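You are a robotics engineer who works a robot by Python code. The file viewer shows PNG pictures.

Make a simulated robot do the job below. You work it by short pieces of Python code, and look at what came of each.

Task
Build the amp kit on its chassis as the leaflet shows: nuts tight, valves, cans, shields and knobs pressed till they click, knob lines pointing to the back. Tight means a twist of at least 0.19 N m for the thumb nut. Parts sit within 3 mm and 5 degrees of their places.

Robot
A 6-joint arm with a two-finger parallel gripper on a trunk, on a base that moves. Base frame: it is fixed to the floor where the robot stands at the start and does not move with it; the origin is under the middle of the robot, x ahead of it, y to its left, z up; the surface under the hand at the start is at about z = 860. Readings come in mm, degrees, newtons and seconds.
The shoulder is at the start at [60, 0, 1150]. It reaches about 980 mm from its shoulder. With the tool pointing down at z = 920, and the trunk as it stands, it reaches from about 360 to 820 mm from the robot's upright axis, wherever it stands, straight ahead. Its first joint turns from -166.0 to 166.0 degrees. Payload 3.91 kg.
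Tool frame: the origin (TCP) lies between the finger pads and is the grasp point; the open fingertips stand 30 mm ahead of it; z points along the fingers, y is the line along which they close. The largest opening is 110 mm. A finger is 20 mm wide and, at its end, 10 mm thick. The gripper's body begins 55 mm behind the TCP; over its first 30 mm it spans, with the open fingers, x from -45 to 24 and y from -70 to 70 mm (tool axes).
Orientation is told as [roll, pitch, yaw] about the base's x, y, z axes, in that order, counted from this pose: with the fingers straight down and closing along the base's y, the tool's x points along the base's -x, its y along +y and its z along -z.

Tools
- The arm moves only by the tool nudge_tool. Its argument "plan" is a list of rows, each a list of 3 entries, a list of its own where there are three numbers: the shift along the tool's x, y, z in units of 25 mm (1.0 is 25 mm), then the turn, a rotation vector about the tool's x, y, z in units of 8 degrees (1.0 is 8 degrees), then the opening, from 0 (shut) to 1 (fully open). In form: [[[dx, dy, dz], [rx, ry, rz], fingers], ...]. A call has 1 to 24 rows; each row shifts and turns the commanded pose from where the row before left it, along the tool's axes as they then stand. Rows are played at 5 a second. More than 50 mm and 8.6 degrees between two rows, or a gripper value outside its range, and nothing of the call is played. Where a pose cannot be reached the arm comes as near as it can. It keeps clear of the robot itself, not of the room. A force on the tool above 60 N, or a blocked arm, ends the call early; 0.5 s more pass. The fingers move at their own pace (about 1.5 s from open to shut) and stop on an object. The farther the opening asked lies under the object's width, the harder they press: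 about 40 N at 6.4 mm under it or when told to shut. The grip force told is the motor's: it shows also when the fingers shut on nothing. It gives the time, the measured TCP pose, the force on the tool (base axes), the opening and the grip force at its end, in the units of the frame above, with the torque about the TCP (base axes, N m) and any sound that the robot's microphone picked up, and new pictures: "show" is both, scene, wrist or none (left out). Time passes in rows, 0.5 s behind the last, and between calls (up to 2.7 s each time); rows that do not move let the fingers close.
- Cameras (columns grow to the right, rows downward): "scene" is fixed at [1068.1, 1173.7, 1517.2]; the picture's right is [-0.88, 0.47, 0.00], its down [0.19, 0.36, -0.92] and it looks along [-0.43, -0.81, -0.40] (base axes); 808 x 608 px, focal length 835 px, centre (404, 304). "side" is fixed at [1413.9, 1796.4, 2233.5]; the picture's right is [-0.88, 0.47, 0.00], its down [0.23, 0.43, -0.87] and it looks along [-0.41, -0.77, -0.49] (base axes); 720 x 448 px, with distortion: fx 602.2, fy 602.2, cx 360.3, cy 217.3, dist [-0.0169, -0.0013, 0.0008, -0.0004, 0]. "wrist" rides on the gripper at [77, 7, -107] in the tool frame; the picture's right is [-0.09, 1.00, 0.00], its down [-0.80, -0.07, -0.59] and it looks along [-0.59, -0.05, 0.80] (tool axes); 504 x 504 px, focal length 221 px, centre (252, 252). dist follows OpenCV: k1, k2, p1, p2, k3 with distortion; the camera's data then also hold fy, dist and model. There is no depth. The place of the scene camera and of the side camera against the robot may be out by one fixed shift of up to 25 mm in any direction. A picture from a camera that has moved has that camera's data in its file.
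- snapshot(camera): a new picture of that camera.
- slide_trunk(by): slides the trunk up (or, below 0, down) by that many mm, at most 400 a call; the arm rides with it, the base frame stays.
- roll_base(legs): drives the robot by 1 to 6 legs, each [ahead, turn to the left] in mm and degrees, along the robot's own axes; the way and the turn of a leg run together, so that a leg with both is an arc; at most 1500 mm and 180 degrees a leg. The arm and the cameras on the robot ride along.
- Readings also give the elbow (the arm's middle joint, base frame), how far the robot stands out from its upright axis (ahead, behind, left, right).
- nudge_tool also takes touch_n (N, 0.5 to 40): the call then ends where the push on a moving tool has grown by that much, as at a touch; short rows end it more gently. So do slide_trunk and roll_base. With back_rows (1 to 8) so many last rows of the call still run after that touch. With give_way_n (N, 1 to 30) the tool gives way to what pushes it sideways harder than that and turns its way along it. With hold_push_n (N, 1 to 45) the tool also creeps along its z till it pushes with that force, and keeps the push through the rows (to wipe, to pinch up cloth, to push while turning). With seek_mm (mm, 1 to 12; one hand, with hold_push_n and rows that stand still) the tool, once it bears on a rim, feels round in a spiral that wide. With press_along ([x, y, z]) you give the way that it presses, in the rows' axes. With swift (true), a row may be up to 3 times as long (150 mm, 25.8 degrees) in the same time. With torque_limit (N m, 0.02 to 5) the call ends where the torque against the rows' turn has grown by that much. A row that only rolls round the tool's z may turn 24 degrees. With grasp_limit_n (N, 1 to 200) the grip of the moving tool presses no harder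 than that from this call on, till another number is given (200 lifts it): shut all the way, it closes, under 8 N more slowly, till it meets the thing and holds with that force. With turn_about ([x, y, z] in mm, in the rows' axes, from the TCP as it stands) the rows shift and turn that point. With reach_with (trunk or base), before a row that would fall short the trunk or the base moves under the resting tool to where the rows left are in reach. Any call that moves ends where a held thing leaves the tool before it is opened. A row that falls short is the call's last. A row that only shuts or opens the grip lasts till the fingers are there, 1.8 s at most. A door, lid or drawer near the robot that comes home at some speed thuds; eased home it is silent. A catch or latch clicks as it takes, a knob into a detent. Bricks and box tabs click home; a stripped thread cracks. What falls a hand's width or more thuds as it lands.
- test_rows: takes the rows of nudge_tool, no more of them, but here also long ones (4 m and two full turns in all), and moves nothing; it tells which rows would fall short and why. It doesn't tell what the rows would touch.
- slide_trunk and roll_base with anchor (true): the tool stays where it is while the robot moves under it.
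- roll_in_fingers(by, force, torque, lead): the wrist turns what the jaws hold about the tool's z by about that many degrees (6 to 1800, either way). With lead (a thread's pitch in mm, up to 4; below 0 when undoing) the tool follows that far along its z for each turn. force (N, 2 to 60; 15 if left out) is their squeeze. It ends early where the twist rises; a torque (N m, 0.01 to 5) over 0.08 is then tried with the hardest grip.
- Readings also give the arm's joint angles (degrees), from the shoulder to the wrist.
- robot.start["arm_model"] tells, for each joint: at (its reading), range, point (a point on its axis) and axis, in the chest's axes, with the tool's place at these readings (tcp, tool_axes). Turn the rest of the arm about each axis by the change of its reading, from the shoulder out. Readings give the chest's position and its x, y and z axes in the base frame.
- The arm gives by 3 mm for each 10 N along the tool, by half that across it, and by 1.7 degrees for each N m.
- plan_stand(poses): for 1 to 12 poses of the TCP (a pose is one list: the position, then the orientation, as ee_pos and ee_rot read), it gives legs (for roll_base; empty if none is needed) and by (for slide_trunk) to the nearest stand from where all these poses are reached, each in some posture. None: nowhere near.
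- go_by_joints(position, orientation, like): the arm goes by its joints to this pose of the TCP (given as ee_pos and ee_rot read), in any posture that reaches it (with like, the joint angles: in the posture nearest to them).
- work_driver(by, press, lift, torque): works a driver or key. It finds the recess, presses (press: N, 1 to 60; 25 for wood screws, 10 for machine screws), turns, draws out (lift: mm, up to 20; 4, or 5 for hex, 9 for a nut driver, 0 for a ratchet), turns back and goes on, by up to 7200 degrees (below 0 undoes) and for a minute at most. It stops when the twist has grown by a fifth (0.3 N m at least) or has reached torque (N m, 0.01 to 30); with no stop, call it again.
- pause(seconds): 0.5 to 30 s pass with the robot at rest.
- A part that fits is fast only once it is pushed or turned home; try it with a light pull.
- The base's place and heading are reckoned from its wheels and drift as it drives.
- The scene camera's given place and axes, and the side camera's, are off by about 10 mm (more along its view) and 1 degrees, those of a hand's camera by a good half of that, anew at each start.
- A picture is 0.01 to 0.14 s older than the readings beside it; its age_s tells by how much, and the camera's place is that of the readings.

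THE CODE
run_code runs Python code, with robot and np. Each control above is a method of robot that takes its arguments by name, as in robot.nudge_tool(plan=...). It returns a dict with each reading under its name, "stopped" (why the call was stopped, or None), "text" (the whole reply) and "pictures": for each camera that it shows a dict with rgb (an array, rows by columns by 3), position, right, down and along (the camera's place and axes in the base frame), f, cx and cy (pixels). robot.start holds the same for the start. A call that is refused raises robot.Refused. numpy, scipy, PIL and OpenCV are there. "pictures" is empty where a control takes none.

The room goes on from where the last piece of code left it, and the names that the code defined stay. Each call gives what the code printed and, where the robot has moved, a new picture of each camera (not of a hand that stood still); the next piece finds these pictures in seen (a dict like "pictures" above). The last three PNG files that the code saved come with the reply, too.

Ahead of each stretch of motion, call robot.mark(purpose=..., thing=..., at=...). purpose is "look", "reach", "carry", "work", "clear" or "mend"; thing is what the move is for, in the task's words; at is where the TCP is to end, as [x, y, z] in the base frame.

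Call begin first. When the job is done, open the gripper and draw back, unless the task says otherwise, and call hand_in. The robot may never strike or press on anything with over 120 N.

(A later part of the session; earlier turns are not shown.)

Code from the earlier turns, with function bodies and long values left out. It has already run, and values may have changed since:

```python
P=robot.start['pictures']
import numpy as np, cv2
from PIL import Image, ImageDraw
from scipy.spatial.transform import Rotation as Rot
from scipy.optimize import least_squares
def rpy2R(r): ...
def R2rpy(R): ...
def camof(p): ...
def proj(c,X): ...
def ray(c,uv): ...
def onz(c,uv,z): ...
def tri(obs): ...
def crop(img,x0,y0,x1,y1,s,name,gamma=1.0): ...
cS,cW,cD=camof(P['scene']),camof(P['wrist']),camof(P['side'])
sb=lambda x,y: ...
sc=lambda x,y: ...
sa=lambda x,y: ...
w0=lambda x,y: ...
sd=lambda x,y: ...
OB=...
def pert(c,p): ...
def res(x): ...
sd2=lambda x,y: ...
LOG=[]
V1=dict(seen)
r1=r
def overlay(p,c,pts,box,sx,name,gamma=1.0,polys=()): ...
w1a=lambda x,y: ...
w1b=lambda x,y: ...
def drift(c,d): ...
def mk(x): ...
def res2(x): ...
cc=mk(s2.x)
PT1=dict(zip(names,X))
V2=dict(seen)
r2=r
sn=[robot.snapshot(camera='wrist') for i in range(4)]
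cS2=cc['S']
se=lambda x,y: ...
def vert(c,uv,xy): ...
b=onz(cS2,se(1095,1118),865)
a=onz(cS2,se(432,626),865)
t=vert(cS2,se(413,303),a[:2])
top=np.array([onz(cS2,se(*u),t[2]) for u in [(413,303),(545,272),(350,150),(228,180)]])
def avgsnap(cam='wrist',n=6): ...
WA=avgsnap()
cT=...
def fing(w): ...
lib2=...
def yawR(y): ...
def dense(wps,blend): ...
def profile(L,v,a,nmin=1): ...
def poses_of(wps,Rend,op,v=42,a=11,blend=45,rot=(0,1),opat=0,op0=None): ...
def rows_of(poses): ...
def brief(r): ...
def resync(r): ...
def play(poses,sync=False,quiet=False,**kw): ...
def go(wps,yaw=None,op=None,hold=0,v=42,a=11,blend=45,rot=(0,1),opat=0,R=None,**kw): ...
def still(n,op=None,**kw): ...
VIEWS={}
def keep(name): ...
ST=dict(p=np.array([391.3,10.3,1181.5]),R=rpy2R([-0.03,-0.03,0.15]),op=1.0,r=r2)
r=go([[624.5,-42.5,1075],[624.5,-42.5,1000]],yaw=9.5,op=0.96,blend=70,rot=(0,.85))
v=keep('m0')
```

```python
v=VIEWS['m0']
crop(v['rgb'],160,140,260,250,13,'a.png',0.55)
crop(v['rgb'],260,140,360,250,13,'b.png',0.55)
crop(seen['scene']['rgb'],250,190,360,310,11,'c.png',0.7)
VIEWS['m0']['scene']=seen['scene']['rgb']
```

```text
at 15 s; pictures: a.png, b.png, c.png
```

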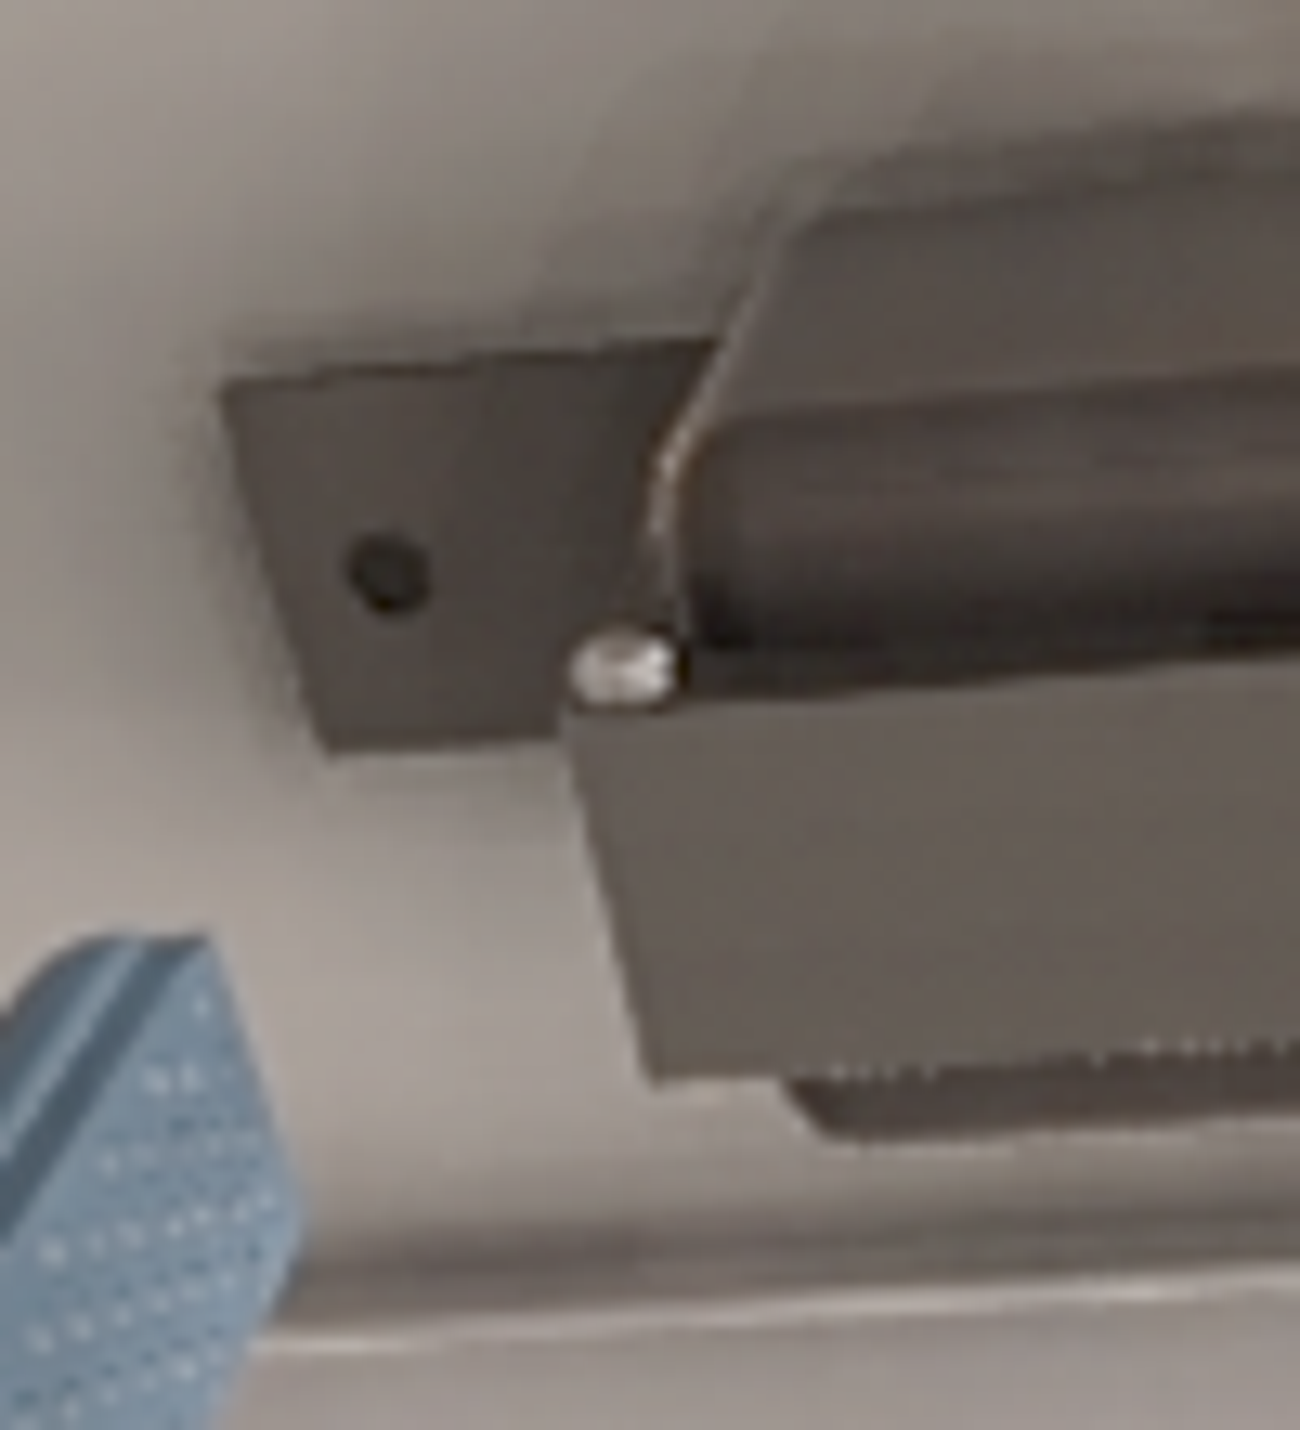

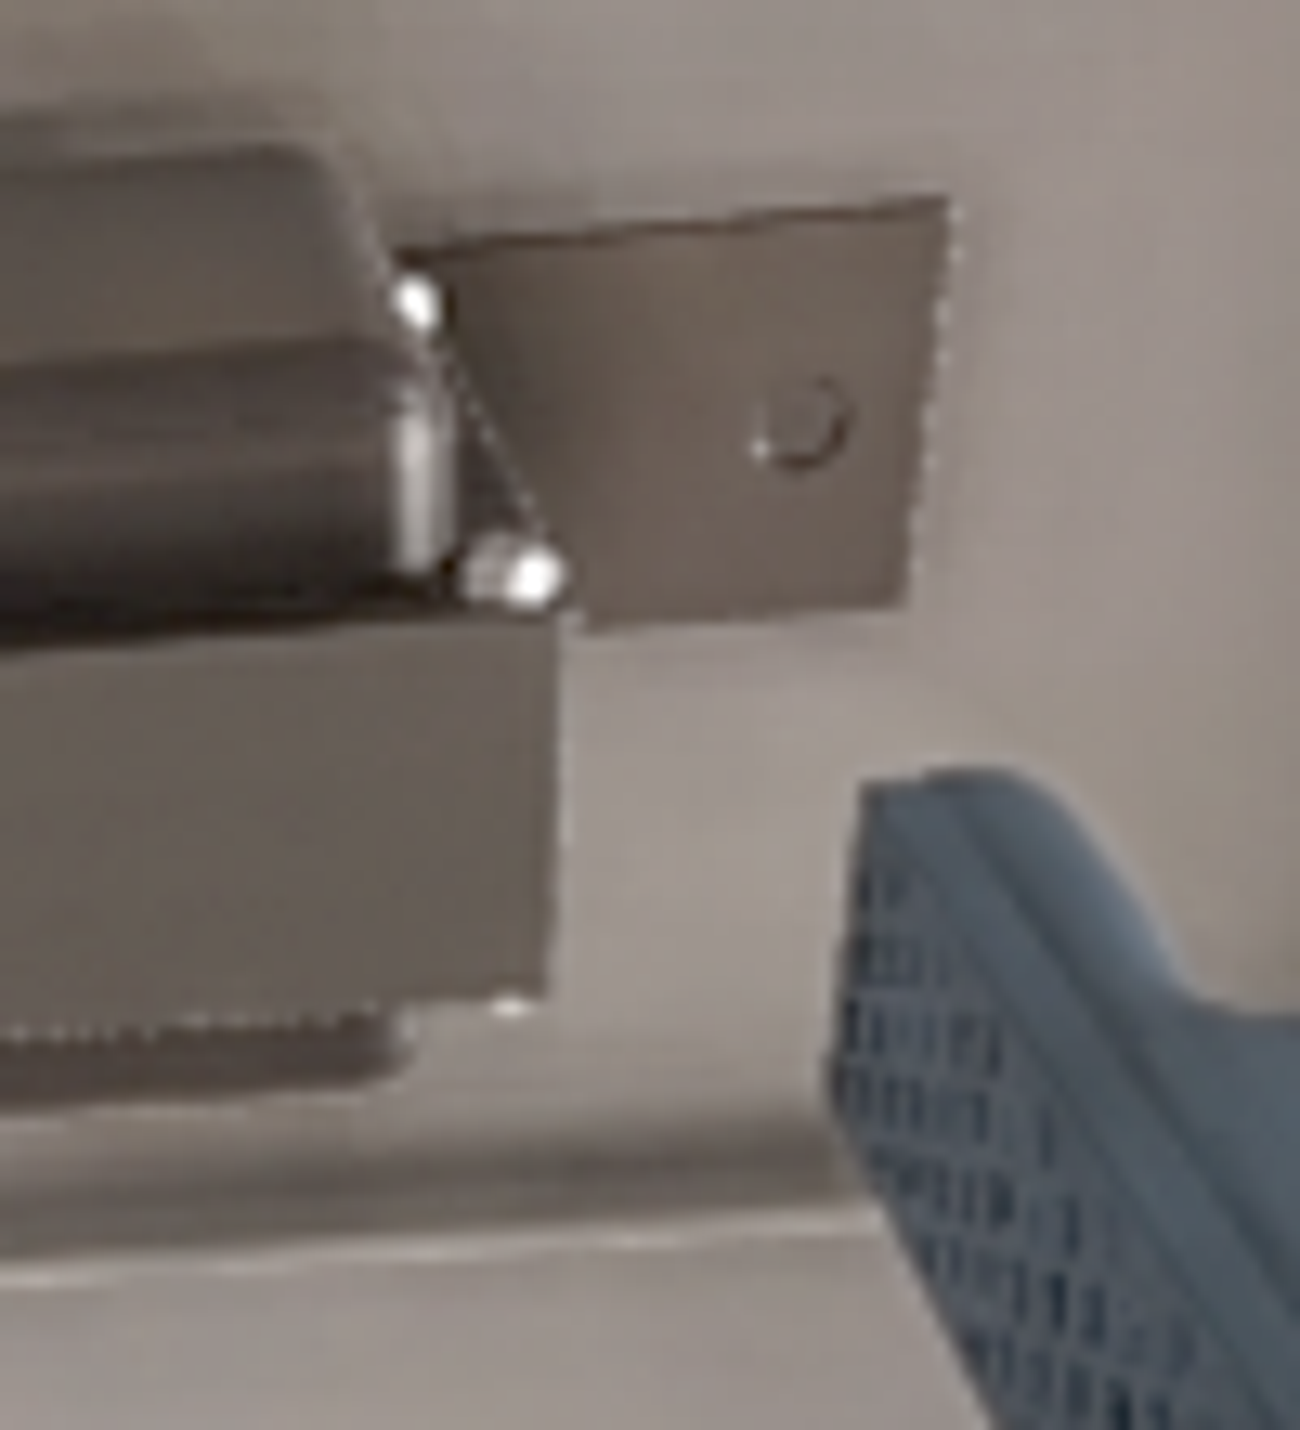

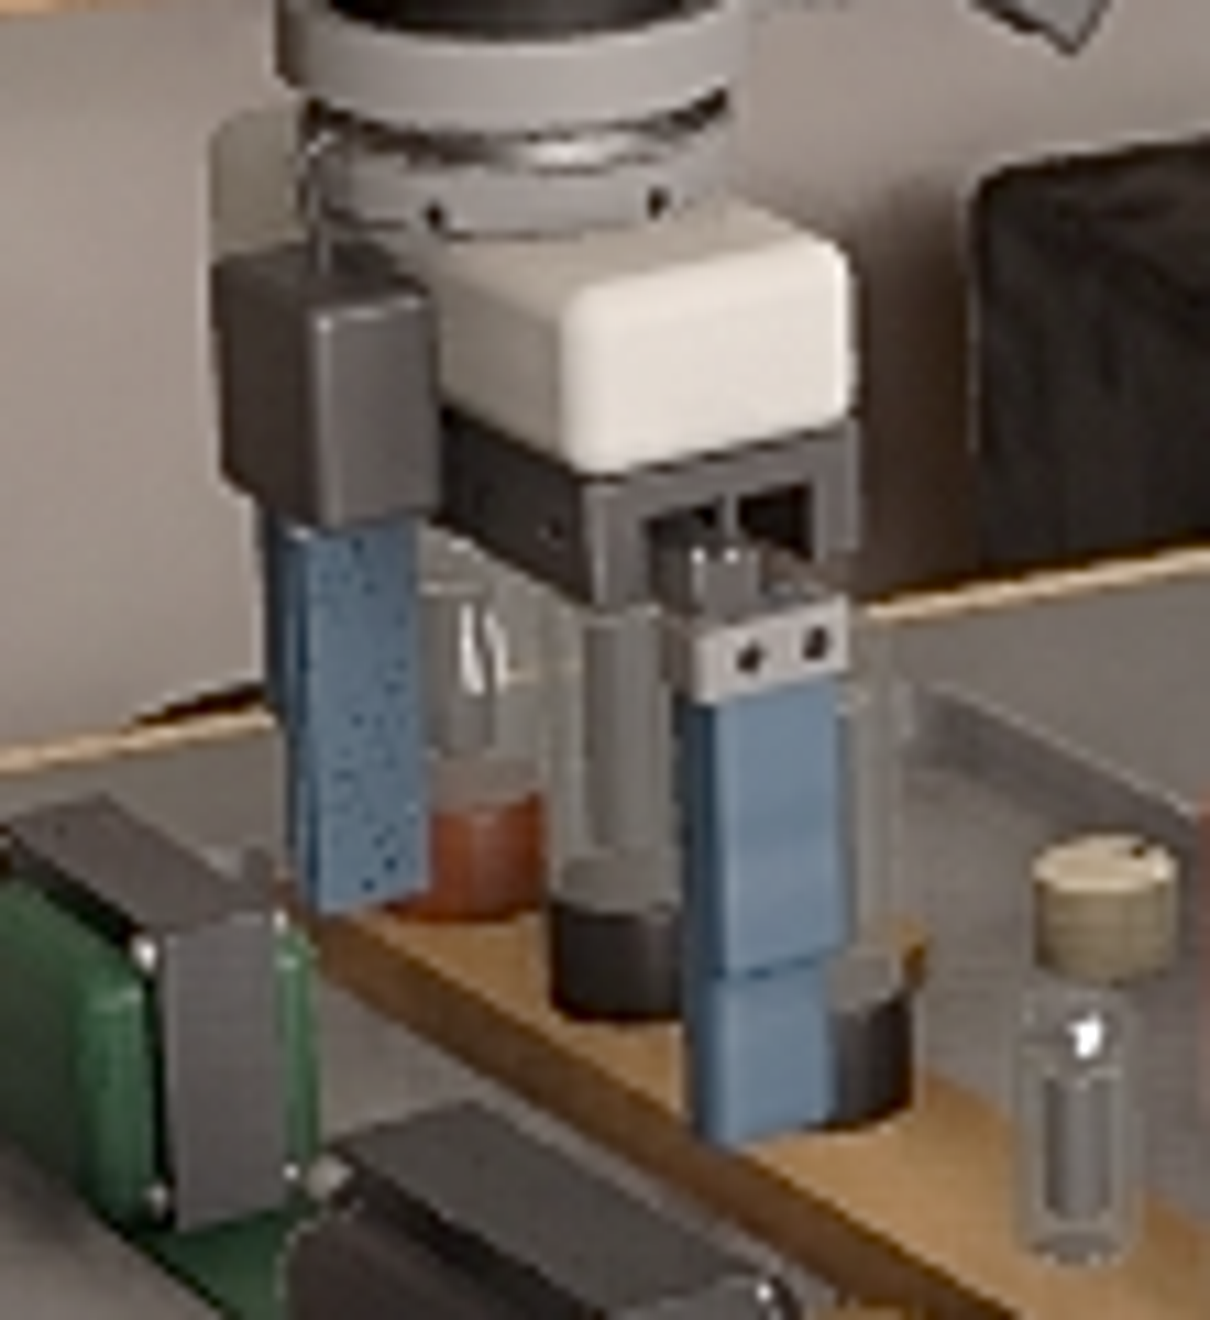

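```python
lib3=r'''
from scipy.ndimage import map_coordinates, gaussian_filter
from scipy.sparse import lil_matrix
def rv2R(v): return Rot.from_rotvec(np.radians(v)).as_matrix()
def givenmount():
    Cs=[];As=[]
    for v in VIEWS.values():
        R=rpy2R(v['rot']); c=camof(v['p']); Cs.append(R.T@(c['C']-v['ee'])); As.append(c['A']@R)
    return np.mean(Cs,0),Rot.from_matrix(As).mean().as_matrix()
def toolmeas(v,gm=None):
    C,A=gm or givenmount(); c=camof(v['p']); R2=c['A'].T@A; R1=rpy2R(v['rot'])
    R=Rot.from_matrix([R1,R2]).mean().as_matrix()
    return (v['ee']+c['C']-R@C)/2,R
def mountcam():
    return dict(C=CAL['mC'],A=CAL['mA'],f=221.,cx=252.,cy=252.,dist=None)
def wcam(p,R):
    return dict(C=p+R@CAL['mC'],A=CAL['mA']@R.T,f=221.,cx=252.,cy=252.,dist=None)
def vpose(n):
    return CAL['pose'][n] if n in CAL['pose'] else toolmeas(VIEWS[n])
def vcam(n):
    if n in('S','D'): return CAL[n]
    return wcam(*vpose(n))
def vimg(n):
    p=VIEWS[n]['p'] if n in VIEWS else FIX[n]
    return p.get('f32',p['rgb'].astype(np.float32))
def samp(im,uv):
    return np.stack([map_coordinates(im[...,k],[uv[...,1]-.5,uv[...,0]-.5],order=3,mode='nearest',prefilter=False) for k in range(3)],-1)
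def edges_along(im,U,N,rng):
    t=np.arange(-rng-.5,rng+.51,.125); pr=samp(im,U[:,None]+t[None,:,None]*N[:,None])
    g=np.linalg.norm(pr[:,8:]-pr[:,:-8],axis=-1); tt=t[4:-4]
    k=g.argmax(1); ok=(k>0)&(k<len(tt)-1)
    return U+tt[k][:,None]*N,g.max(1)*ok
def back(c,U,z):
    d=np.c_[(U[:,0]-c['cx'])/c['f'],(U[:,1]-c['cy'])/c['f'],np.ones(len(U))]@c['A']
    return c['C']+d*((z-c['C'][2])/d[:,2])[:,None]
def circ(X,r,th=None):
    th=np.linspace(0,2*np.pi,73) if th is None else th
    return np.array(X,float)+r*np.c_[np.cos(th),np.sin(th),0*th]
def fitcirc(im,c,X,r,search=3,arc=None,fixr=False,rng=1.5):
    im=(np.sqrt(np.maximum(im,0)/255)*255).astype(np.float32)
    X=np.array(X,float); th=np.linspace(0,2*np.pi,72,endpoint=False) if arc is None else np.radians(np.concatenate([np.arange(a,b+.1,4) for a,b in arc]))
    if search:
        best=None; gs=np.arange(-search,search+.01,max(.4,search/8))
        dd=np.array([[a,b,0] for a in gs for b in gs])
        px=np.linalg.norm(X-c['C'])/c['f']
        Ui=proj(c,circ(X,r-.7*px,th)[None]+dd[:,None]); Uo=proj(c,circ(X,r+.7*px,th)[None]+dd[:,None])
        sc=np.sqrt(np.linalg.norm(samp(im,Ui)-samp(im,Uo),axis=-1)).mean(1); X=X+dd[sc.argmax()]
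    for it in range(3):
        U=proj(c,circ(X,r,th)); T=proj(c,circ(X,r,th+.01))-U; N=np.c_[T[:,1],-T[:,0]]; N/=np.linalg.norm(N,axis=1)[:,None]
        E,g=edges_along(im,U,N,rng); ok=g>4; Q=back(c,E[ok],X[2]); w=np.sqrt(np.minimum(g[ok],25)/25)
        f=lambda x:np.r_[w*(np.linalg.norm(Q[:,:2]-x[:2],axis=1)-x[2]),(x[2]-r)*(30 if fixr else .01)]
        s=least_squares(f,[X[0],X[1],r],loss='cauchy',f_scale=.25); X[:2]=s.x[:2]
        if not fixr: r=s.x[2]
    return X,r,float(np.median(np.abs(s.fun))),E[ok]
def BA(verbose=True):
    gm=givenmount(); vn=[n for n in VIEWS if any(n in o for o in OBS.values()) or any(f[0]==n for f in FOB)]
    base=[toolmeas(VIEWS[n],gm) for n in vn]; pn=[n for n in OBS if len(OBS[n])>=2 or any(n in g for g in ZG)]
    cams=['S','D']+vn; nv=len(vn); o_v=27; o_p=o_v+6*nv
    ob=[(cams.index(k),i,uv[0],uv[1],(uv[2] if len(uv)>2 else .3)) for i,n in enumerate(pn) for k,uv in OBS[n].items() if k in cams]
    ob=np.array(ob); ci=ob[:,0].astype(int); pi=ob[:,1].astype(int)
    zg=[[pn.index(n) for n in g if n in pn] for g in ZG]
    def un(x):
        mC=gm[0]+x[0:3]; mA=gm[1]@rv2R(x[3:6]).T
        cs=[pert(cS,x[6:12]),pert(cD,x[12:18])]; poses=[]
        for j,n in enumerate(vn):
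            d=x[o_v+6*j:o_v+6*j+6]; p=base[j][0]+d[:3]; R=rv2R(d[3:])@base[j][1]
            if n in('v0','v1'):
                e=x[18:21] if n=='v0' else x[21:24]; Rz=rv2R([0,0,e[2]]); o=np.array([0,210,0.]); p=Rz@(p-o)+o+[e[0],e[1],0]; R=Rz@R
            poses.append((p,R)); cs.append(dict(C=p+R@mC,A=mA@R.T,f=221.,cx=252.,cy=252.,dist=None))
        return mC,mA,cs,poses
    def f(x):
        mC,mA,cs,poses=un(x); X=x[o_p:].reshape(-1,3); r=np.zeros((len(ob),2))
        for j,c in enumerate(cs):
            m=ci==j
            if m.any(): r[m]=(proj(c,X[pi[m]])-ob[m,2:4])/ob[m,4:5]
        out=[r.ravel()]; mc=dict(C=mC,A=mA,f=221.,cx=252.,cy=252.,dist=None)
        for n,cam,sx,sy,uv,sg in FOB:
            T=np.array([sx*(10+x[24]),sy*(VIEWS[n]['w']/2+x[25]),30+x[26]])
            if cam=='W': out.append((proj(mc,T)-uv)/sg)
            else: p,R=poses[vn.index(n)]; out.append((proj(cs[0],p+R@T)-uv)/sg)
        out+=[x[0:3]/5,x[3:6]/.6,(x[6:9]-[10,3,0])/15,x[9:12]/1,(x[12:15]-[10,3,0])/15,x[15:18]/1,(x[18:21]-[10,3,0])/[6,6,1],x[21:24]/[1,1,.1],x[24:27]/[.5,.3,.4]]
        out.append((x[o_v:o_p].reshape(-1,6)/[.33,.33,.33,.08,.08,.08]).ravel())
        for g in zg: out.append((X[g,2]-X[g,2].mean())/.1)
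        for n,z,sg in ZP: out.append([(X[pn.index(n),2]-z)/sg])
        return np.concatenate(out)
    x0=np.r_[CAL.get('x',np.r_[np.zeros(6),10,3,-15,0,0,0,10,3,-15,0,0,0,10,3,0,np.zeros(6)]),np.zeros(6*nv),np.ravel([PT[n] for n in pn])]
    s=least_squares(f,x0,loss='soft_l1',f_scale=1.5,x_scale='jac',max_nfev=40)
    mC,mA,cs,poses=un(s.x); X=s.x[o_p:].reshape(-1,3)
    CAL.update(mC=mC,mA=mA,S=cs[0],D=cs[1],x=s.x[:27].copy(),pose=dict(zip(vn,poses))); PT.update(dict(zip(pn,X)))
    cov=np.linalg.inv(s.jac.T@s.jac); sd=np.sqrt(np.diag(cov)); CAL['sd']=dict(zip(pn,sd[o_p:].reshape(-1,3)))
    if verbose:
        print('cost',round(s.cost,1),'n',len(s.fun)-len(s.x),'mount',mC,s.x[3:6],'sd',sd[:6],'fing',s.x[24:27]); print('scene',s.x[6:12],'drift',s.x[18:24])
        for j,n in enumerate(vn[-8:]): j=vn.index(n); print('  ',n,s.x[o_v+6*j:o_v+6*j+6])
        rr=s.fun[:2*len(ob)].reshape(-1,2)
        for k in np.where(np.abs(rr).max(1)>2.5)[0]: print('   big',pn[pi[k]],cams[ci[k]],rr[k]*ob[k,4])
        print('   fingers',np.abs(s.fun[2*len(ob):2*len(ob)+2*len(FOB)]).max().round(1))
def showp(*ns):
    for n in ns: print(n,PT[n],'sd',CAL['sd'].get(n),list(OBS.get(n,{})))
def addp(n,view,uv,z=None):
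    OBS.setdefault(n,{})[view]=tuple(uv)
    if n not in PT: PT[n]=onz(vcam(view),uv[:2],z)
def tiles(items,name,size=330,cols=4,gamma=.7):
    rows=(len(items)+cols-1)//cols; out=Image.new('RGB',(size*min(cols,len(items)),size*rows))
    for i,(im,U,E,lab) in enumerate(items):
        c=(U.min(0)+U.max(0))/2; h=max((U.max(0)-U.min(0)).max()*.75,8); s=size/(2*h)
        a=(255*(np.clip(im,0,255)/255.)**gamma).astype(np.uint8)
        t=Image.fromarray(a).transform((size,size),Image.EXTENT,(c[0]-h,c[1]-h,c[0]+h,c[1]+h),Image.BICUBIC); d=ImageDraw.Draw(t)
        for q in (U[::3]-c+h)*s: d.ellipse([q[0]-1,q[1]-1,q[0]+1,q[1]+1],fill=(0,255,255))
        if E is not None:
            for q in (E-c+h)*s: d.point(tuple(q),fill=(255,0,0))
        d.text((3,3),lab,fill=(0,255,0)); out.paste(t,(i%cols*size,i//cols*size))
    out.save(name)
def addcircs(lst,name='a.png',search=3,sg=.2,fixr=False):
    it=[]
    for e in lst:
        view,n=e[:2]; arc=e[2] if len(e)>2 else None; c=vcam(view); im=vimg(view)
        X,r,res,E=fitcirc(im,c,PT[n],RAD[n],search=search,arc=arc,fixr=fixr or arc is not None)
        OBS.setdefault(n,{})[view]=tuple(proj(c,X))+(sg,); print(view,n,X,'d',(X-PT[n])[:2],'r %.2f res %.2f'%(r,res))
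        it.append((im,proj(c,circ(X,r)),E,view+' '+n))
    tiles(it,name,size=330 if len(it)<=16 else 250,cols=4 if len(it)<=16 else 6)
'''
open('lib3.py','w').write(lib3); exec(lib3)
def mkview(p,r): return dict(p=p,rgb=p['rgb'],ee=np.array(r['ee_pos']),rot=np.array(r['ee_rot']),w=r['grip_width'])
VIEWS['v0']=mkview(P['wrist'],robot.start); VIEWS['v1']=mkview(V1['wrist'],r1)
FIX=dict(S=P['scene'],D=P['side'])
OBS={n:{dict(W='v0',V='v1').get(k,k):tuple(uv)+((.4,) if k in 'SD' else (.35,)) for k,uv in o.items()} for n,o in OB.items()}
PT={n:x+[10.5,3.3,0] for n,x in PT1.items()}
ZG=[['chBL','chFL','chFR','chBR'],['st1t','st2t','st3t','st4t'],['oct1','oct2','oct3'],['nov1','nov2','nov3'],['sh1t','sh2t','sh3t'],['shA','shB','shC'],['can1','can2'],['kn1','kn2','kn3'],['nut1','nut2','nut3','nut4'],['tab1','tab2'],['mh1','mh2','oh2'],['cl1','cl2']]
ZP=[]
ma=lambda x,y:(160+x/13,140+y/13); mb=lambda x,y:(260+x/13,140+y/13)
FOB=[('v2','W',1,-1,(95+938/12,195+203/12),.3),('v2','W',-1,-1,(95+1035/12,195+470/12),.4),('v2','W',1,1,(310+232/12,185+180/12),.3),('v2','W',-1,1,(310+192/12,185+470/12),.4),
('m0','W',1,-1,ma(210,934),.3),('m0','W',-1,-1,ma(308,1225),.4),('m0','W',1,1,mb(862,786),.3),('m0','W',-1,1,mb(825,1098),.4),
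('m0','S',-1,-1,(250+325/11,190+912/11),.5),('m0','S',1,-1,(250+427/11,190+888/11),.5),('v2','S',-1,-1,(400+130/8,1279/8),.5),('v2','S',1,-1,(400+215/8,1272/8),.5)]
CAL=dict(pose={},mC=cT['C'],mA=cT['A'],S=cS2,D=cc['D'])
m3=lambda x,y:(x/3,y/3); v2a=lambda x,y:(170+x/10,170+y/10)
for n,uv in dict(mh1=ma(388,573),mh2=mb(802,422),oh2=m3(379,470),nut4=m3(591,271),kn3=m3(811,272),shC=m3(1139,307),shA=m3(283,754),rk2=m3(1157,96),sh1t=m3(1404,894)).items(): addp(n,'m0',uv+(.35,))
for n,uv in dict(nut4=v2a(406,575),kn3=v2a(691,548),shC=v2a(1060,632),nut3=v2a(213,96),can1=v2a(444,92),rk2=v2a(1071,336),mh1=v2a(414,868),mh2=v2a(1005,748),oh2=v2a(134,802)).items(): addp(n,'v2',uv+(.35,))
for n,a,b in [('mt1',mb(546,998),se(897,722)),('mt2',mb(560,617),se(1075,665)),('mt3',ma(556,715),se(750,480)),('mt4',ma(650,1087),se(585,535))]:
    addp(n,'m0',a,934); addp(n,'S',b+(.6,))
ZG.append(['mt1','mt2','mt3','mt4'])
import time; t0=time.time(); BA(); print(time.time()-t0)
RAD=dict(shA=14,shB=14,shC=14,can1=14.5,can2=14.5,kn1=12,kn2=12,kn3=12,nut1=11,nut2=11,nut3=11,nut4=11,oct1=17,oct2=17,oct3=17)
addcircs([('m0',n) for n in('shA','shC','kn3','nut4')]+[('v2',n) for n in('shB','shC','can1','can2','kn1','kn2','kn3','nut1','nut2','nut3','nut4')]+[('v0',n) for n in('shB','shC','can1','can2','kn1','kn2','nut1','nut2','nut3')],search=1.5)
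```

```text
cost 50.2 n 216 mount [  77.19    8.51 -116.02] [ 0.48 -0.17 -0.15] sd [0.44 0.35 0.75 0.1  0.12 0.09] fing [-0.33  0.67  0.02]
scene [ 10.3   11.24 -14.9    0.24   0.21   0.05] drift [11.91  2.91  0.01  0.14  0.44  0.02]
   v2 [-0.01 -0.07 -0.09 -0.03  0.01  0.02]
   m0 [-0.02  0.01  0.19  0.07 -0.03 -0.01]
   v0 [ 0.01 -0.   -0.05 -0.04  0.08 -0.  ]
   v1 [ 0.01  0.05 -0.04  0.02 -0.04 -0.01]
   fingers 1.6
12.385762453079224
m0 shA [ 702.49 -205.99  926.51] d [0.09 0.13] r 14.25 res 0.17
m0 shC [548.09  44.18 926.51] d [0.31 0.41] r 14.72 res 0.14
m0 kn3 [548.38 -31.79 882.92] d [0.59 0.03] r 12.98 res 0.09
m0 nut4 [553.04 -95.28 878.76] d [ 0.46 -0.01] r 12.63 res 0.13
v2 shB [ 437.33 -170.61  926.54] d [-0.41  0.96] r 14.36 res 0.24
v2 shC [547.56  42.59 926.51] d [-0.21 -1.18] r 14.54 res 0.52
v2 can1 [432.89 -57.33 926.81] d [0.4  0.05] r 14.95 res 0.22
v2 can2 [427.35  35.21 926.8 ] d [0.52 0.17] r 15.04 res 0.21
v2 kn1 [ 397.34 -114.26  882.91] d [0.24 0.14] r 12.99 res 0.02
v2 kn2 [ 433.75 -258.54  882.91] d [ 0.56 -0.11] r 12.93 res 0.18
v2 kn3 [548.36 -31.45 882.92] d [0.57 0.38] r 12.94 res 0.02
v2 nut1 [ 488.76 -331.21  878.76] d [0.37 0.37] r 12.63 res 0.01
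v2 nut2 [ 483.01 -258.75  878.76] d [0.44 0.37] r 12.64 res 0.24
v2 nut3 [ 445.94 -111.02  878.77] d [0.14 0.47] r 12.69 res 0.22
v2 nut4 [551.96 -94.62 878.76] d [-0.61  0.65] r 12.52 res 0.24
v0 shB [ 438.27 -171.02  926.54] d [0.54 0.55] r 14.55 res 0.20
v0 shC [549.07  42.35 926.51] d [ 1.3  -1.42] r 13.69 res 0.50
v0 can1 [433.85 -57.24 926.81] d [1.36 0.13] r 15.33 res 0.38
v0 can2 [428.34  35.25 926.8 ] d [1.51 0.21] r 14.99 res 0.23
v0 kn1 [ 397.84 -114.49  882.91] d [ 0.73 -0.09] r 13.05 res 0.18
v0 kn2 [ 434.43 -258.8   882.91] d [ 1.25 -0.37] r 12.98 res 0.21
v0 nut1 [ 489.35 -331.77  878.76] d [ 0.96 -0.2 ] r 12.81 res 0.23
v0 nut2 [ 483.3  -259.06  878.76] d [0.74 0.07] r 12.72 res 0.22
v0 nut3 [ 446.63 -111.64  878.77] d [ 0.83 -0.14] r 12.56 res 0.20
at 15 s; pictures: a.png
```

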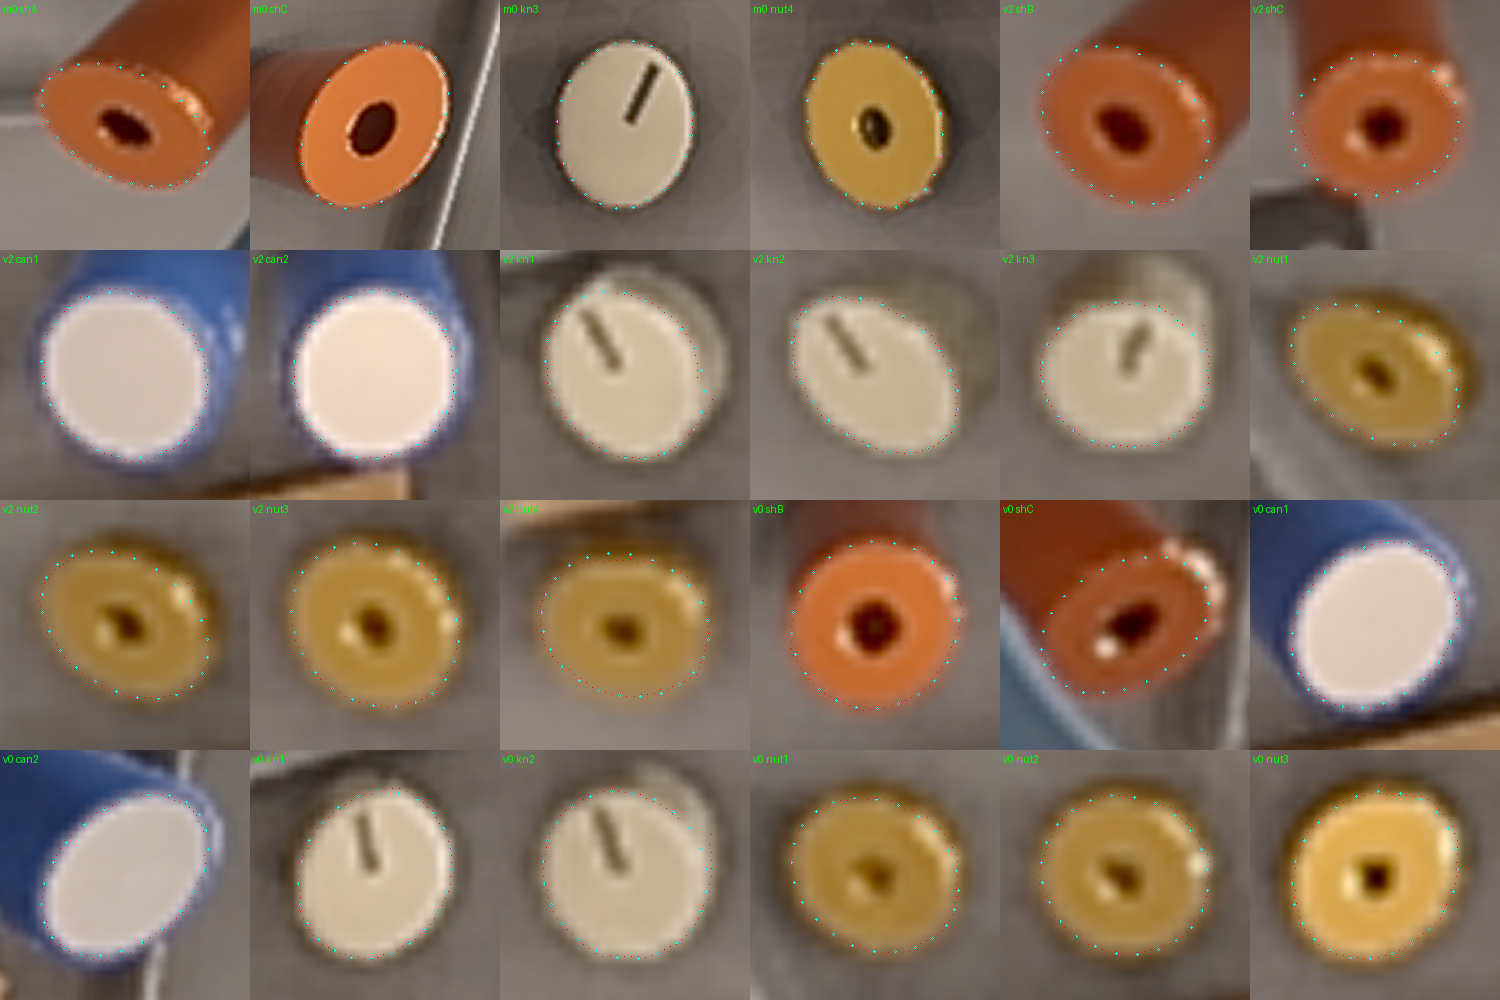

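```python
OBS['shC']['v2']=v2a(1060,632)+(.35,); OBS['shC']['v0']=w0(981,583)+(.35,)
BA()
showp('mh1','mh2','oh2','mt1','mt2','mt3','mt4','st1t','st2t','st3t','st4t','chBL','chFL','chFR','chBR','tab1','nut4','kn3','shC','rk2','sh1t','sh2t','sh3t')
g=PT
print((g['mh1']+g['mh2'])/2,np.linalg.norm(g['mh2']-g['mh1']),np.degrees(np.arctan2(-(g['mh2']-g['mh1'])[0],(g['mh2']-g['mh1'])[1])))
print((g['mt1']+g['mt2']+g['mt3']+g['mt4'])/4,np.linalg.norm(g['mt1']-g['mt4']),np.linalg.norm(g['mt1']-g['mt2']))
c=vcam('m0'); F=np.array([onz(c,u,g['mh1'][2]) for u in (ma(220,388),ma(328,753),mb(907,604),mb(950,205))]); print(F,F.mean(0)); d=F[2]+F[3]-F[0]-F[1]; print(np.degrees(np.arctan2(-d[0],d[1])),np.linalg.norm(d)/2,np.linalg.norm(F[0]-F[1]))
print(np.linalg.norm(g['st2t']-g['st1t']),np.linalg.norm(g['st4t']-g['st3t']),np.linalg.norm(g['chFR']-g['chFL']),np.linalg.norm(g['chFR']-g['chBR']))
```

```text
cost 54.5 n 228 mount [  77.5     8.69 -116.17] [ 0.54 -0.24 -0.13] sd [0.43 0.32 0.74 0.09 0.11 0.09] fing [-0.31  0.77  0.02]
scene [  9.63  11.29 -14.59   0.24   0.18   0.07] drift [11.03  3.18 -0.01  0.24  0.5   0.04]
   v2 [ 0.01 -0.04 -0.04 -0.03  0.03  0.01]
   m0 [-0.05 -0.02  0.16  0.07 -0.04 -0.01]
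   v0 [ 0.    0.   -0.02 -0.05  0.03 -0.  ]
   v1 [ 0.03  0.05 -0.08  0.02 -0.01 -0.  ]
   fingers 1.6
mh1 [ 641.36 -112.04  867.34] sd [0.7  0.59 0.99] ['v0', 'v1', 'm0', 'v2']
mh2 [615.95  34.87 867.34] sd [0.63 0.57 0.99] ['S', 'v1', 'm0', 'v2']
oh2 [ 616.91 -177.37  867.34] sd [0.67 0.71 0.99] ['v0', 'v1', 'm0', 'v2']
mt1 [635.6    5.15 938.58] sd [0.6  0.48 0.9 ] ['m0', 'S']
mt2 [608.88   0.24 938.59] sd [0.53 0.45 0.9 ] ['m0', 'S']
mt3 [622.58 -82.71 938.58] sd [0.56 0.46 0.9 ] ['m0', 'S']
mt4 [649.89 -77.53 938.57] sd [0.64 0.47 0.9 ] ['m0', 'S']
st1t [588.7  228.24 931.85] sd [0.91 1.08 0.97] ['S', 'v0', 'D']
st2t [593.73 376.12 931.86] sd [1.15 1.24 0.98] ['S', 'D', 'v1']
st3t [597.35 462.69 931.86] sd [1.27 1.42 0.98] ['S', 'D', 'v1']
st4t [602.29 592.68 931.86] sd [1.61 1.7  0.98] ['S', 'D']
chBL [545.43 202.78 913.67] sd [0.89 1.01 0.99] ['S', 'v0', 'D']
chFL [782.46 196.56 913.67] sd [1.09 1.79 1.  ] ['S', 'D']
chFR [797.46 612.27 913.67] sd [1.63 1.93 1.  ] ['S', 'D']
chBR [560.94 620.35 913.67] sd [1.77 1.83 1.  ] ['S', 'D']
tab1 [ 285.46 -467.19  858.72] sd [1.1  1.79 1.96] ['S', 'D', 'v0']
nut4 [552.96 -95.37 878.65] sd [0.52 0.45 0.92] ['S', 'v0', 'D', 'v1', 'm0', 'v2']
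kn3 [548.36 -31.83 883.1 ] sd [0.51 0.39 0.92] ['S', 'D', 'v1', 'm0', 'v2']
shC [547.98  44.06 926.71] sd [0.48 0.46 0.8 ] ['S', 'v0', 'D', 'v1', 'm0', 'v2']
rk2 [505.28  50.29 882.06] sd [0.58 0.51 0.94] ['S', 'v0', 'D', 'v1', 'm0', 'v2']
sh1t [736.13 239.2  927.2 ] sd [1.01 1.22 0.99] ['S', 'v0', 'D', 'm0']
sh2t [738.9  299.35 927.22] sd [1.15 1.34 1.  ] ['S', 'v0', 'D']
sh3t [741.06 359.11 927.22] sd [1.21 1.45 1.  ] ['S', 'v0', 'D']
[628.65 -38.59 867.34] 149.0872769815911 9.809925126773305
[629.24 -38.71 938.58] 83.90700552680153 27.17335874561113
[[ 626.41 -124.89  867.34]
 [ 658.89 -119.05  867.34]
 [ 630.65   48.45  867.34]
 [ 597.83   42.31  867.34]] [628.45 -38.29 867.34]
9.63509731554963 169.74975203429995 32.999819067933885
147.96398215986085 130.0840837593659 415.98069232808973 236.6649318701885
at 15 s; pictures: none, as the robot has not moved
```

```python
def sync(name,k=1.0):
    p,R=vpose(name); ST['p']=ST['p']+k*(p-ST['p']); ST['R']=Rot.from_rotvec(k*Rot.from_matrix(R@ST['R'].T).as_rotvec()).as_matrix()@ST['R']
    print('   at',ST['p'],R2rpy(ST['R']))
sync('m0',.8)
robot.mark(purpose='reach',thing='mains transformer',at=[628.8,-38.6,915])
r=go([[628.8,-38.6,965],[628.8,-38.6,915]],yaw=9.7,op=0.9,v=22,a=8,blend=20,rot=(0,.5))
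keep('m1')
r=still(1,op=0.0)
keep('m2')
crop(VIEWS['m1']['rgb'],80,100,424,300,4,'a.png',0.6)
crop(VIEWS['m2']['rgb'],80,100,424,300,4,'b.png',0.6)
```

```text
at [ 623.84  -41.29 1000.49] [-0.21 -0.12  9.5 ]
t 16.6 pos [630.3, -38.4, 915.2] rot [0.1, 0.2, 9.6] F [0.6, 0.4, -0.1] T [0.03, -0.01, 0.01] w 99.1 ff 0.0 stop None
   > joints allow a turn about the tool's z of: [200.0, -130.0]
   cmd [628.8 -38.6 915. ] meas-cmd [1.5 0.2 0.2] drot [ 0.1  0.2 -0.1] J [24.2, 51.5, 0.0, 86.5, -0.1, 42.3, -33.5] chest z 1150.7
t 17.8 pos [630.0, -39.4, 913.8] rot [0.0, 0.2, 9.6] F [-3.9, -1.0, -0.7] T [-1.65, -0.26, -0.4] w 84.6 ff 38.8 stop None
   > mean force: [-0.14, 1.08, 0.23]
   > joints allow a turn about the tool's z of: [200.0, -130.0]
   cmd [628.8 -38.6 915. ] meas-cmd [ 1.2 -0.8 -1.2] drot [ 0.   0.2 -0.1] J [24.2, 51.5, 0.0, 86.6, -0.2, 42.1, -33.4] chest z 1150.7
at 18 s; pictures: scene, wrist, side, a.png, b.png
```

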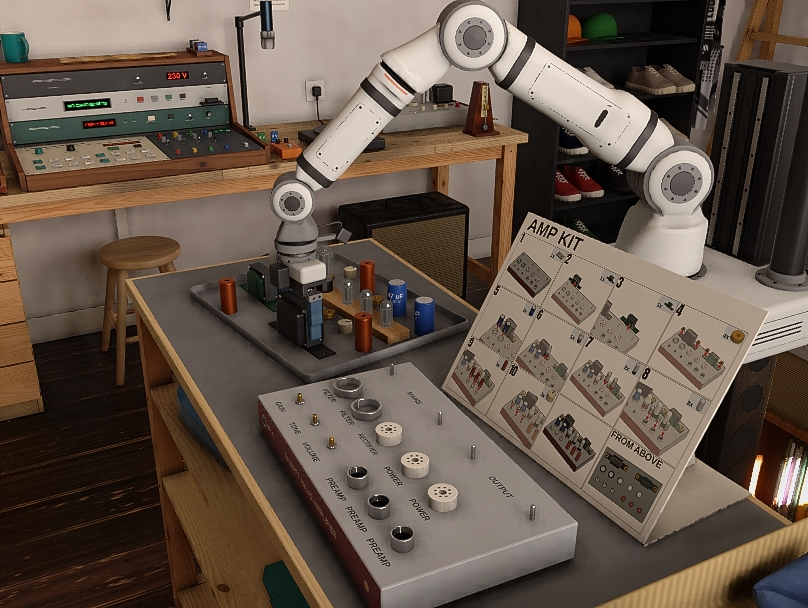

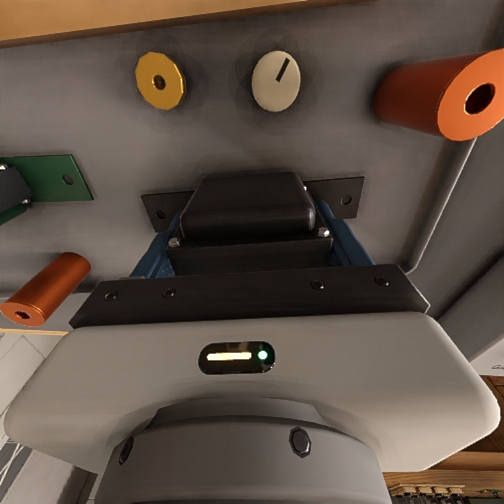

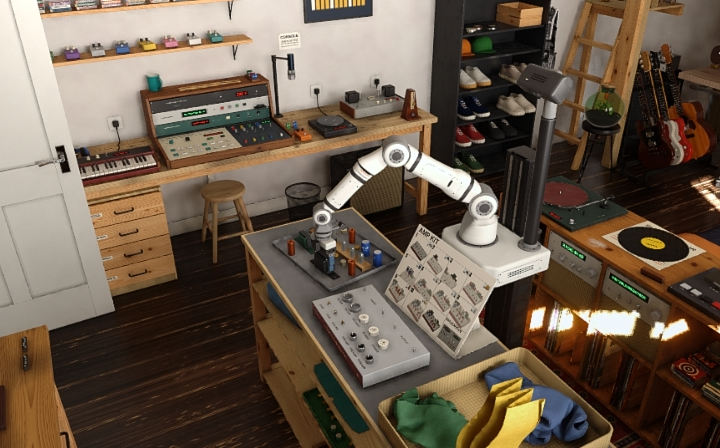

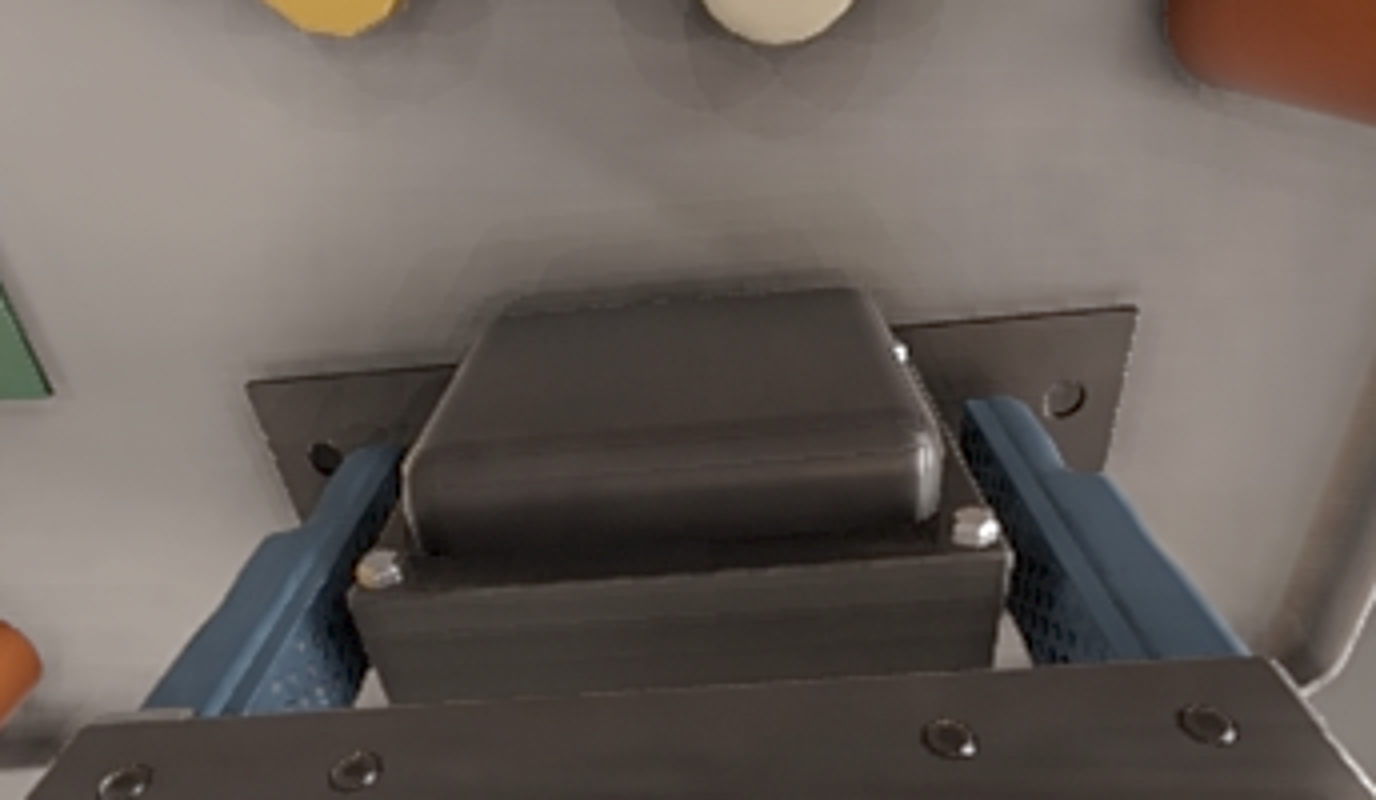

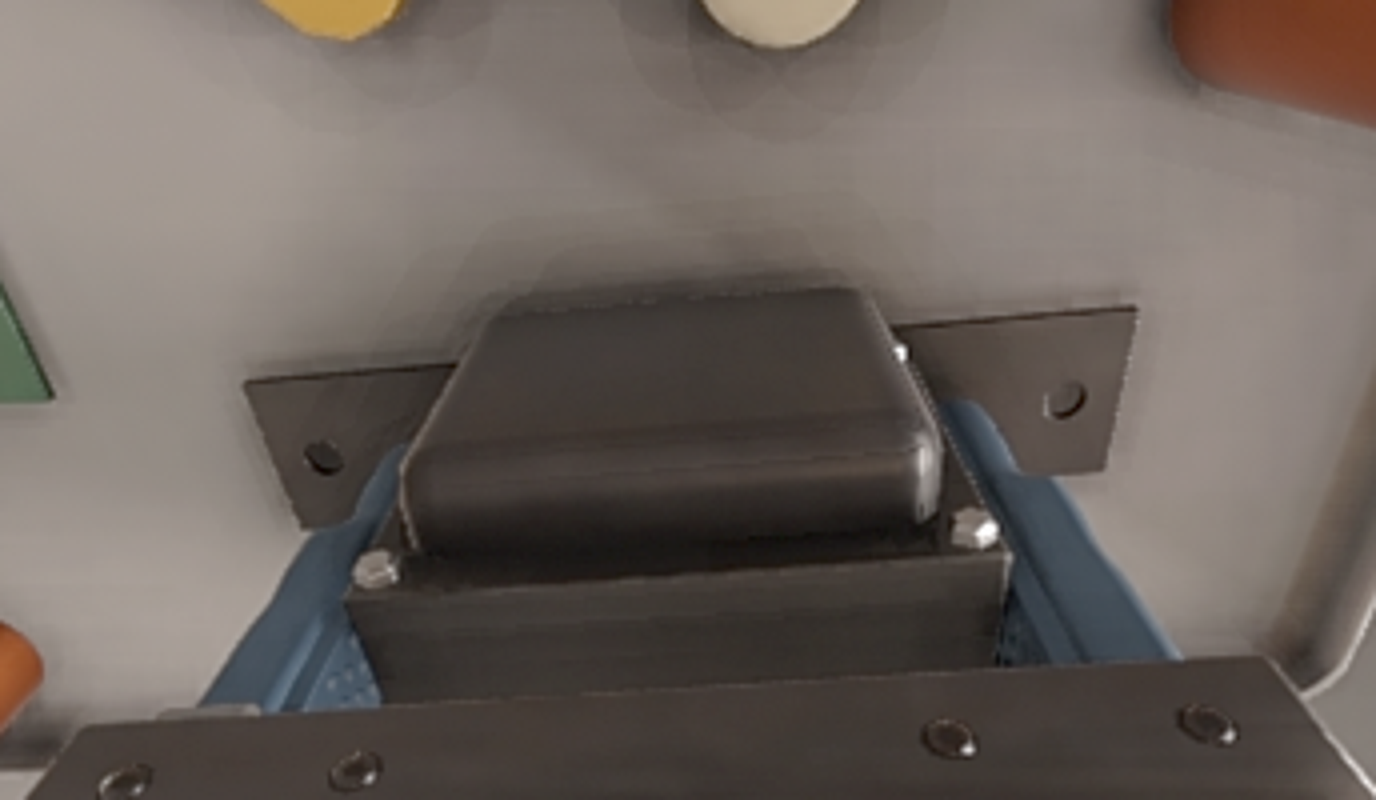

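```python
m4=lambda x,y:(80+x/4,100+y/4)
RAD.update(kn1=13,kn2=13,kn3=13,nut1=12.7,nut2=12.7,nut3=12.7,nut4=12.7,shA=14.6,shB=14.6,shC=14.6,can1=15,can2=15,mh1=3.5,mh2=3.5,oh2=3.5)
addcircs([('m1','kn3'),('m1','nut4'),('m1','shA'),('m1','mh2'),('m1','oh2'),('m0','mh1'),('m0','mh2'),('m0','oh2')],search=2,name='c.png')
FOB.append(('m1','W',1,1,m4(966,401),.4))
BA()
sync('m1',.8)
robot.mark(purpose='carry',thing='mains transformer',at=[591.2,302.2,962])
r=go([[629.5,-38.6,1018],[591.2,302.2,1018],[591.2,302.2,1000]],yaw=-1.95,v=36,a=8,blend=[45,20],rot=(.2,.9),hold=1)
v=keep('m3'); v['scene']=robot.snapshot(camera='scene')['pictures']['scene']['rgb']
overlay(v['p'],vcam('m3'),PT,(0,0,504,330),3,'a.png',0.7)
```

```text
m1 kn3 [549.01 -32.3  883.1 ] d [ 0.64 -0.47] r 12.87 res 0.06
m1 nut4 [553.72 -95.31 878.65] d [0.76 0.06] r 12.52 res 0.12
m1 shA [ 701.93 -204.47  926.71] d [-0.67  1.8 ] r 14.04 res 0.12
m1 mh2 [616.32  35.1  867.34] d [0.36 0.23] r 3.62 res 0.12
m1 oh2 [ 617.78 -176.85  867.34] d [0.87 0.52] r 3.79 res 0.08
m0 mh1 [ 641.6  -111.94  867.34] d [0.25 0.1 ] r 3.65 res 0.01
m0 mh2 [615.85  35.85 867.34] d [-0.1   0.99] r 3.82 res 0.10
m0 oh2 [ 617.5  -177.37  867.34] d [0.59 0.01] r 3.84 res 0.14
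cost 61.2 n 240 mount [  77.77    8.88 -116.56] [ 0.58 -0.27 -0.12] sd [0.39 0.28 0.72 0.08 0.1  0.08] fing [-0.26  0.95  0.02]
scene [ 10.48  13.89 -13.9    0.23   0.18   0.09] drift [10.6   2.58  0.03 -0.03  0.54  0.05]
   v2 [-0.06  0.01 -0.08 -0.01  0.06  0.04]
   m0 [ 0.25 -0.18 -0.17  0.07 -0.05 -0.  ]
   v0 [ 0.   -0.    0.02 -0.04  0.03 -0.  ]
   v1 [-0.    0.06 -0.1   0.03 -0.    0.01]
   m1 [-0.18  0.09  0.44 -0.03 -0.02 -0.05]
   fingers 1.6
   at [629.44 -38.72 914.92] [0.07 0.18 9.6 ]
t 22.5 pos [590.0, 302.9, 1001.7] rot [0.0, 0.1, -1.5] F [-0.2, 0.3, -18.9] T [-0.01, 0.0, 0.01] w 85.0 ff 40.3 stop None
   > joints allow a turn about the tool's z of: [160.0, -180.0]
   cmd [ 591.2  302.2 1000. ] meas-cmd [-1.2  0.7  1.7] drot [0.   0.1  0.45] J [-9.9, 33.8, 0.0, 105.1, 0.1, 41.1, 11.4] chest z 1149.9
at 22 s; pictures: scene, wrist, side, c.png, a.png
```

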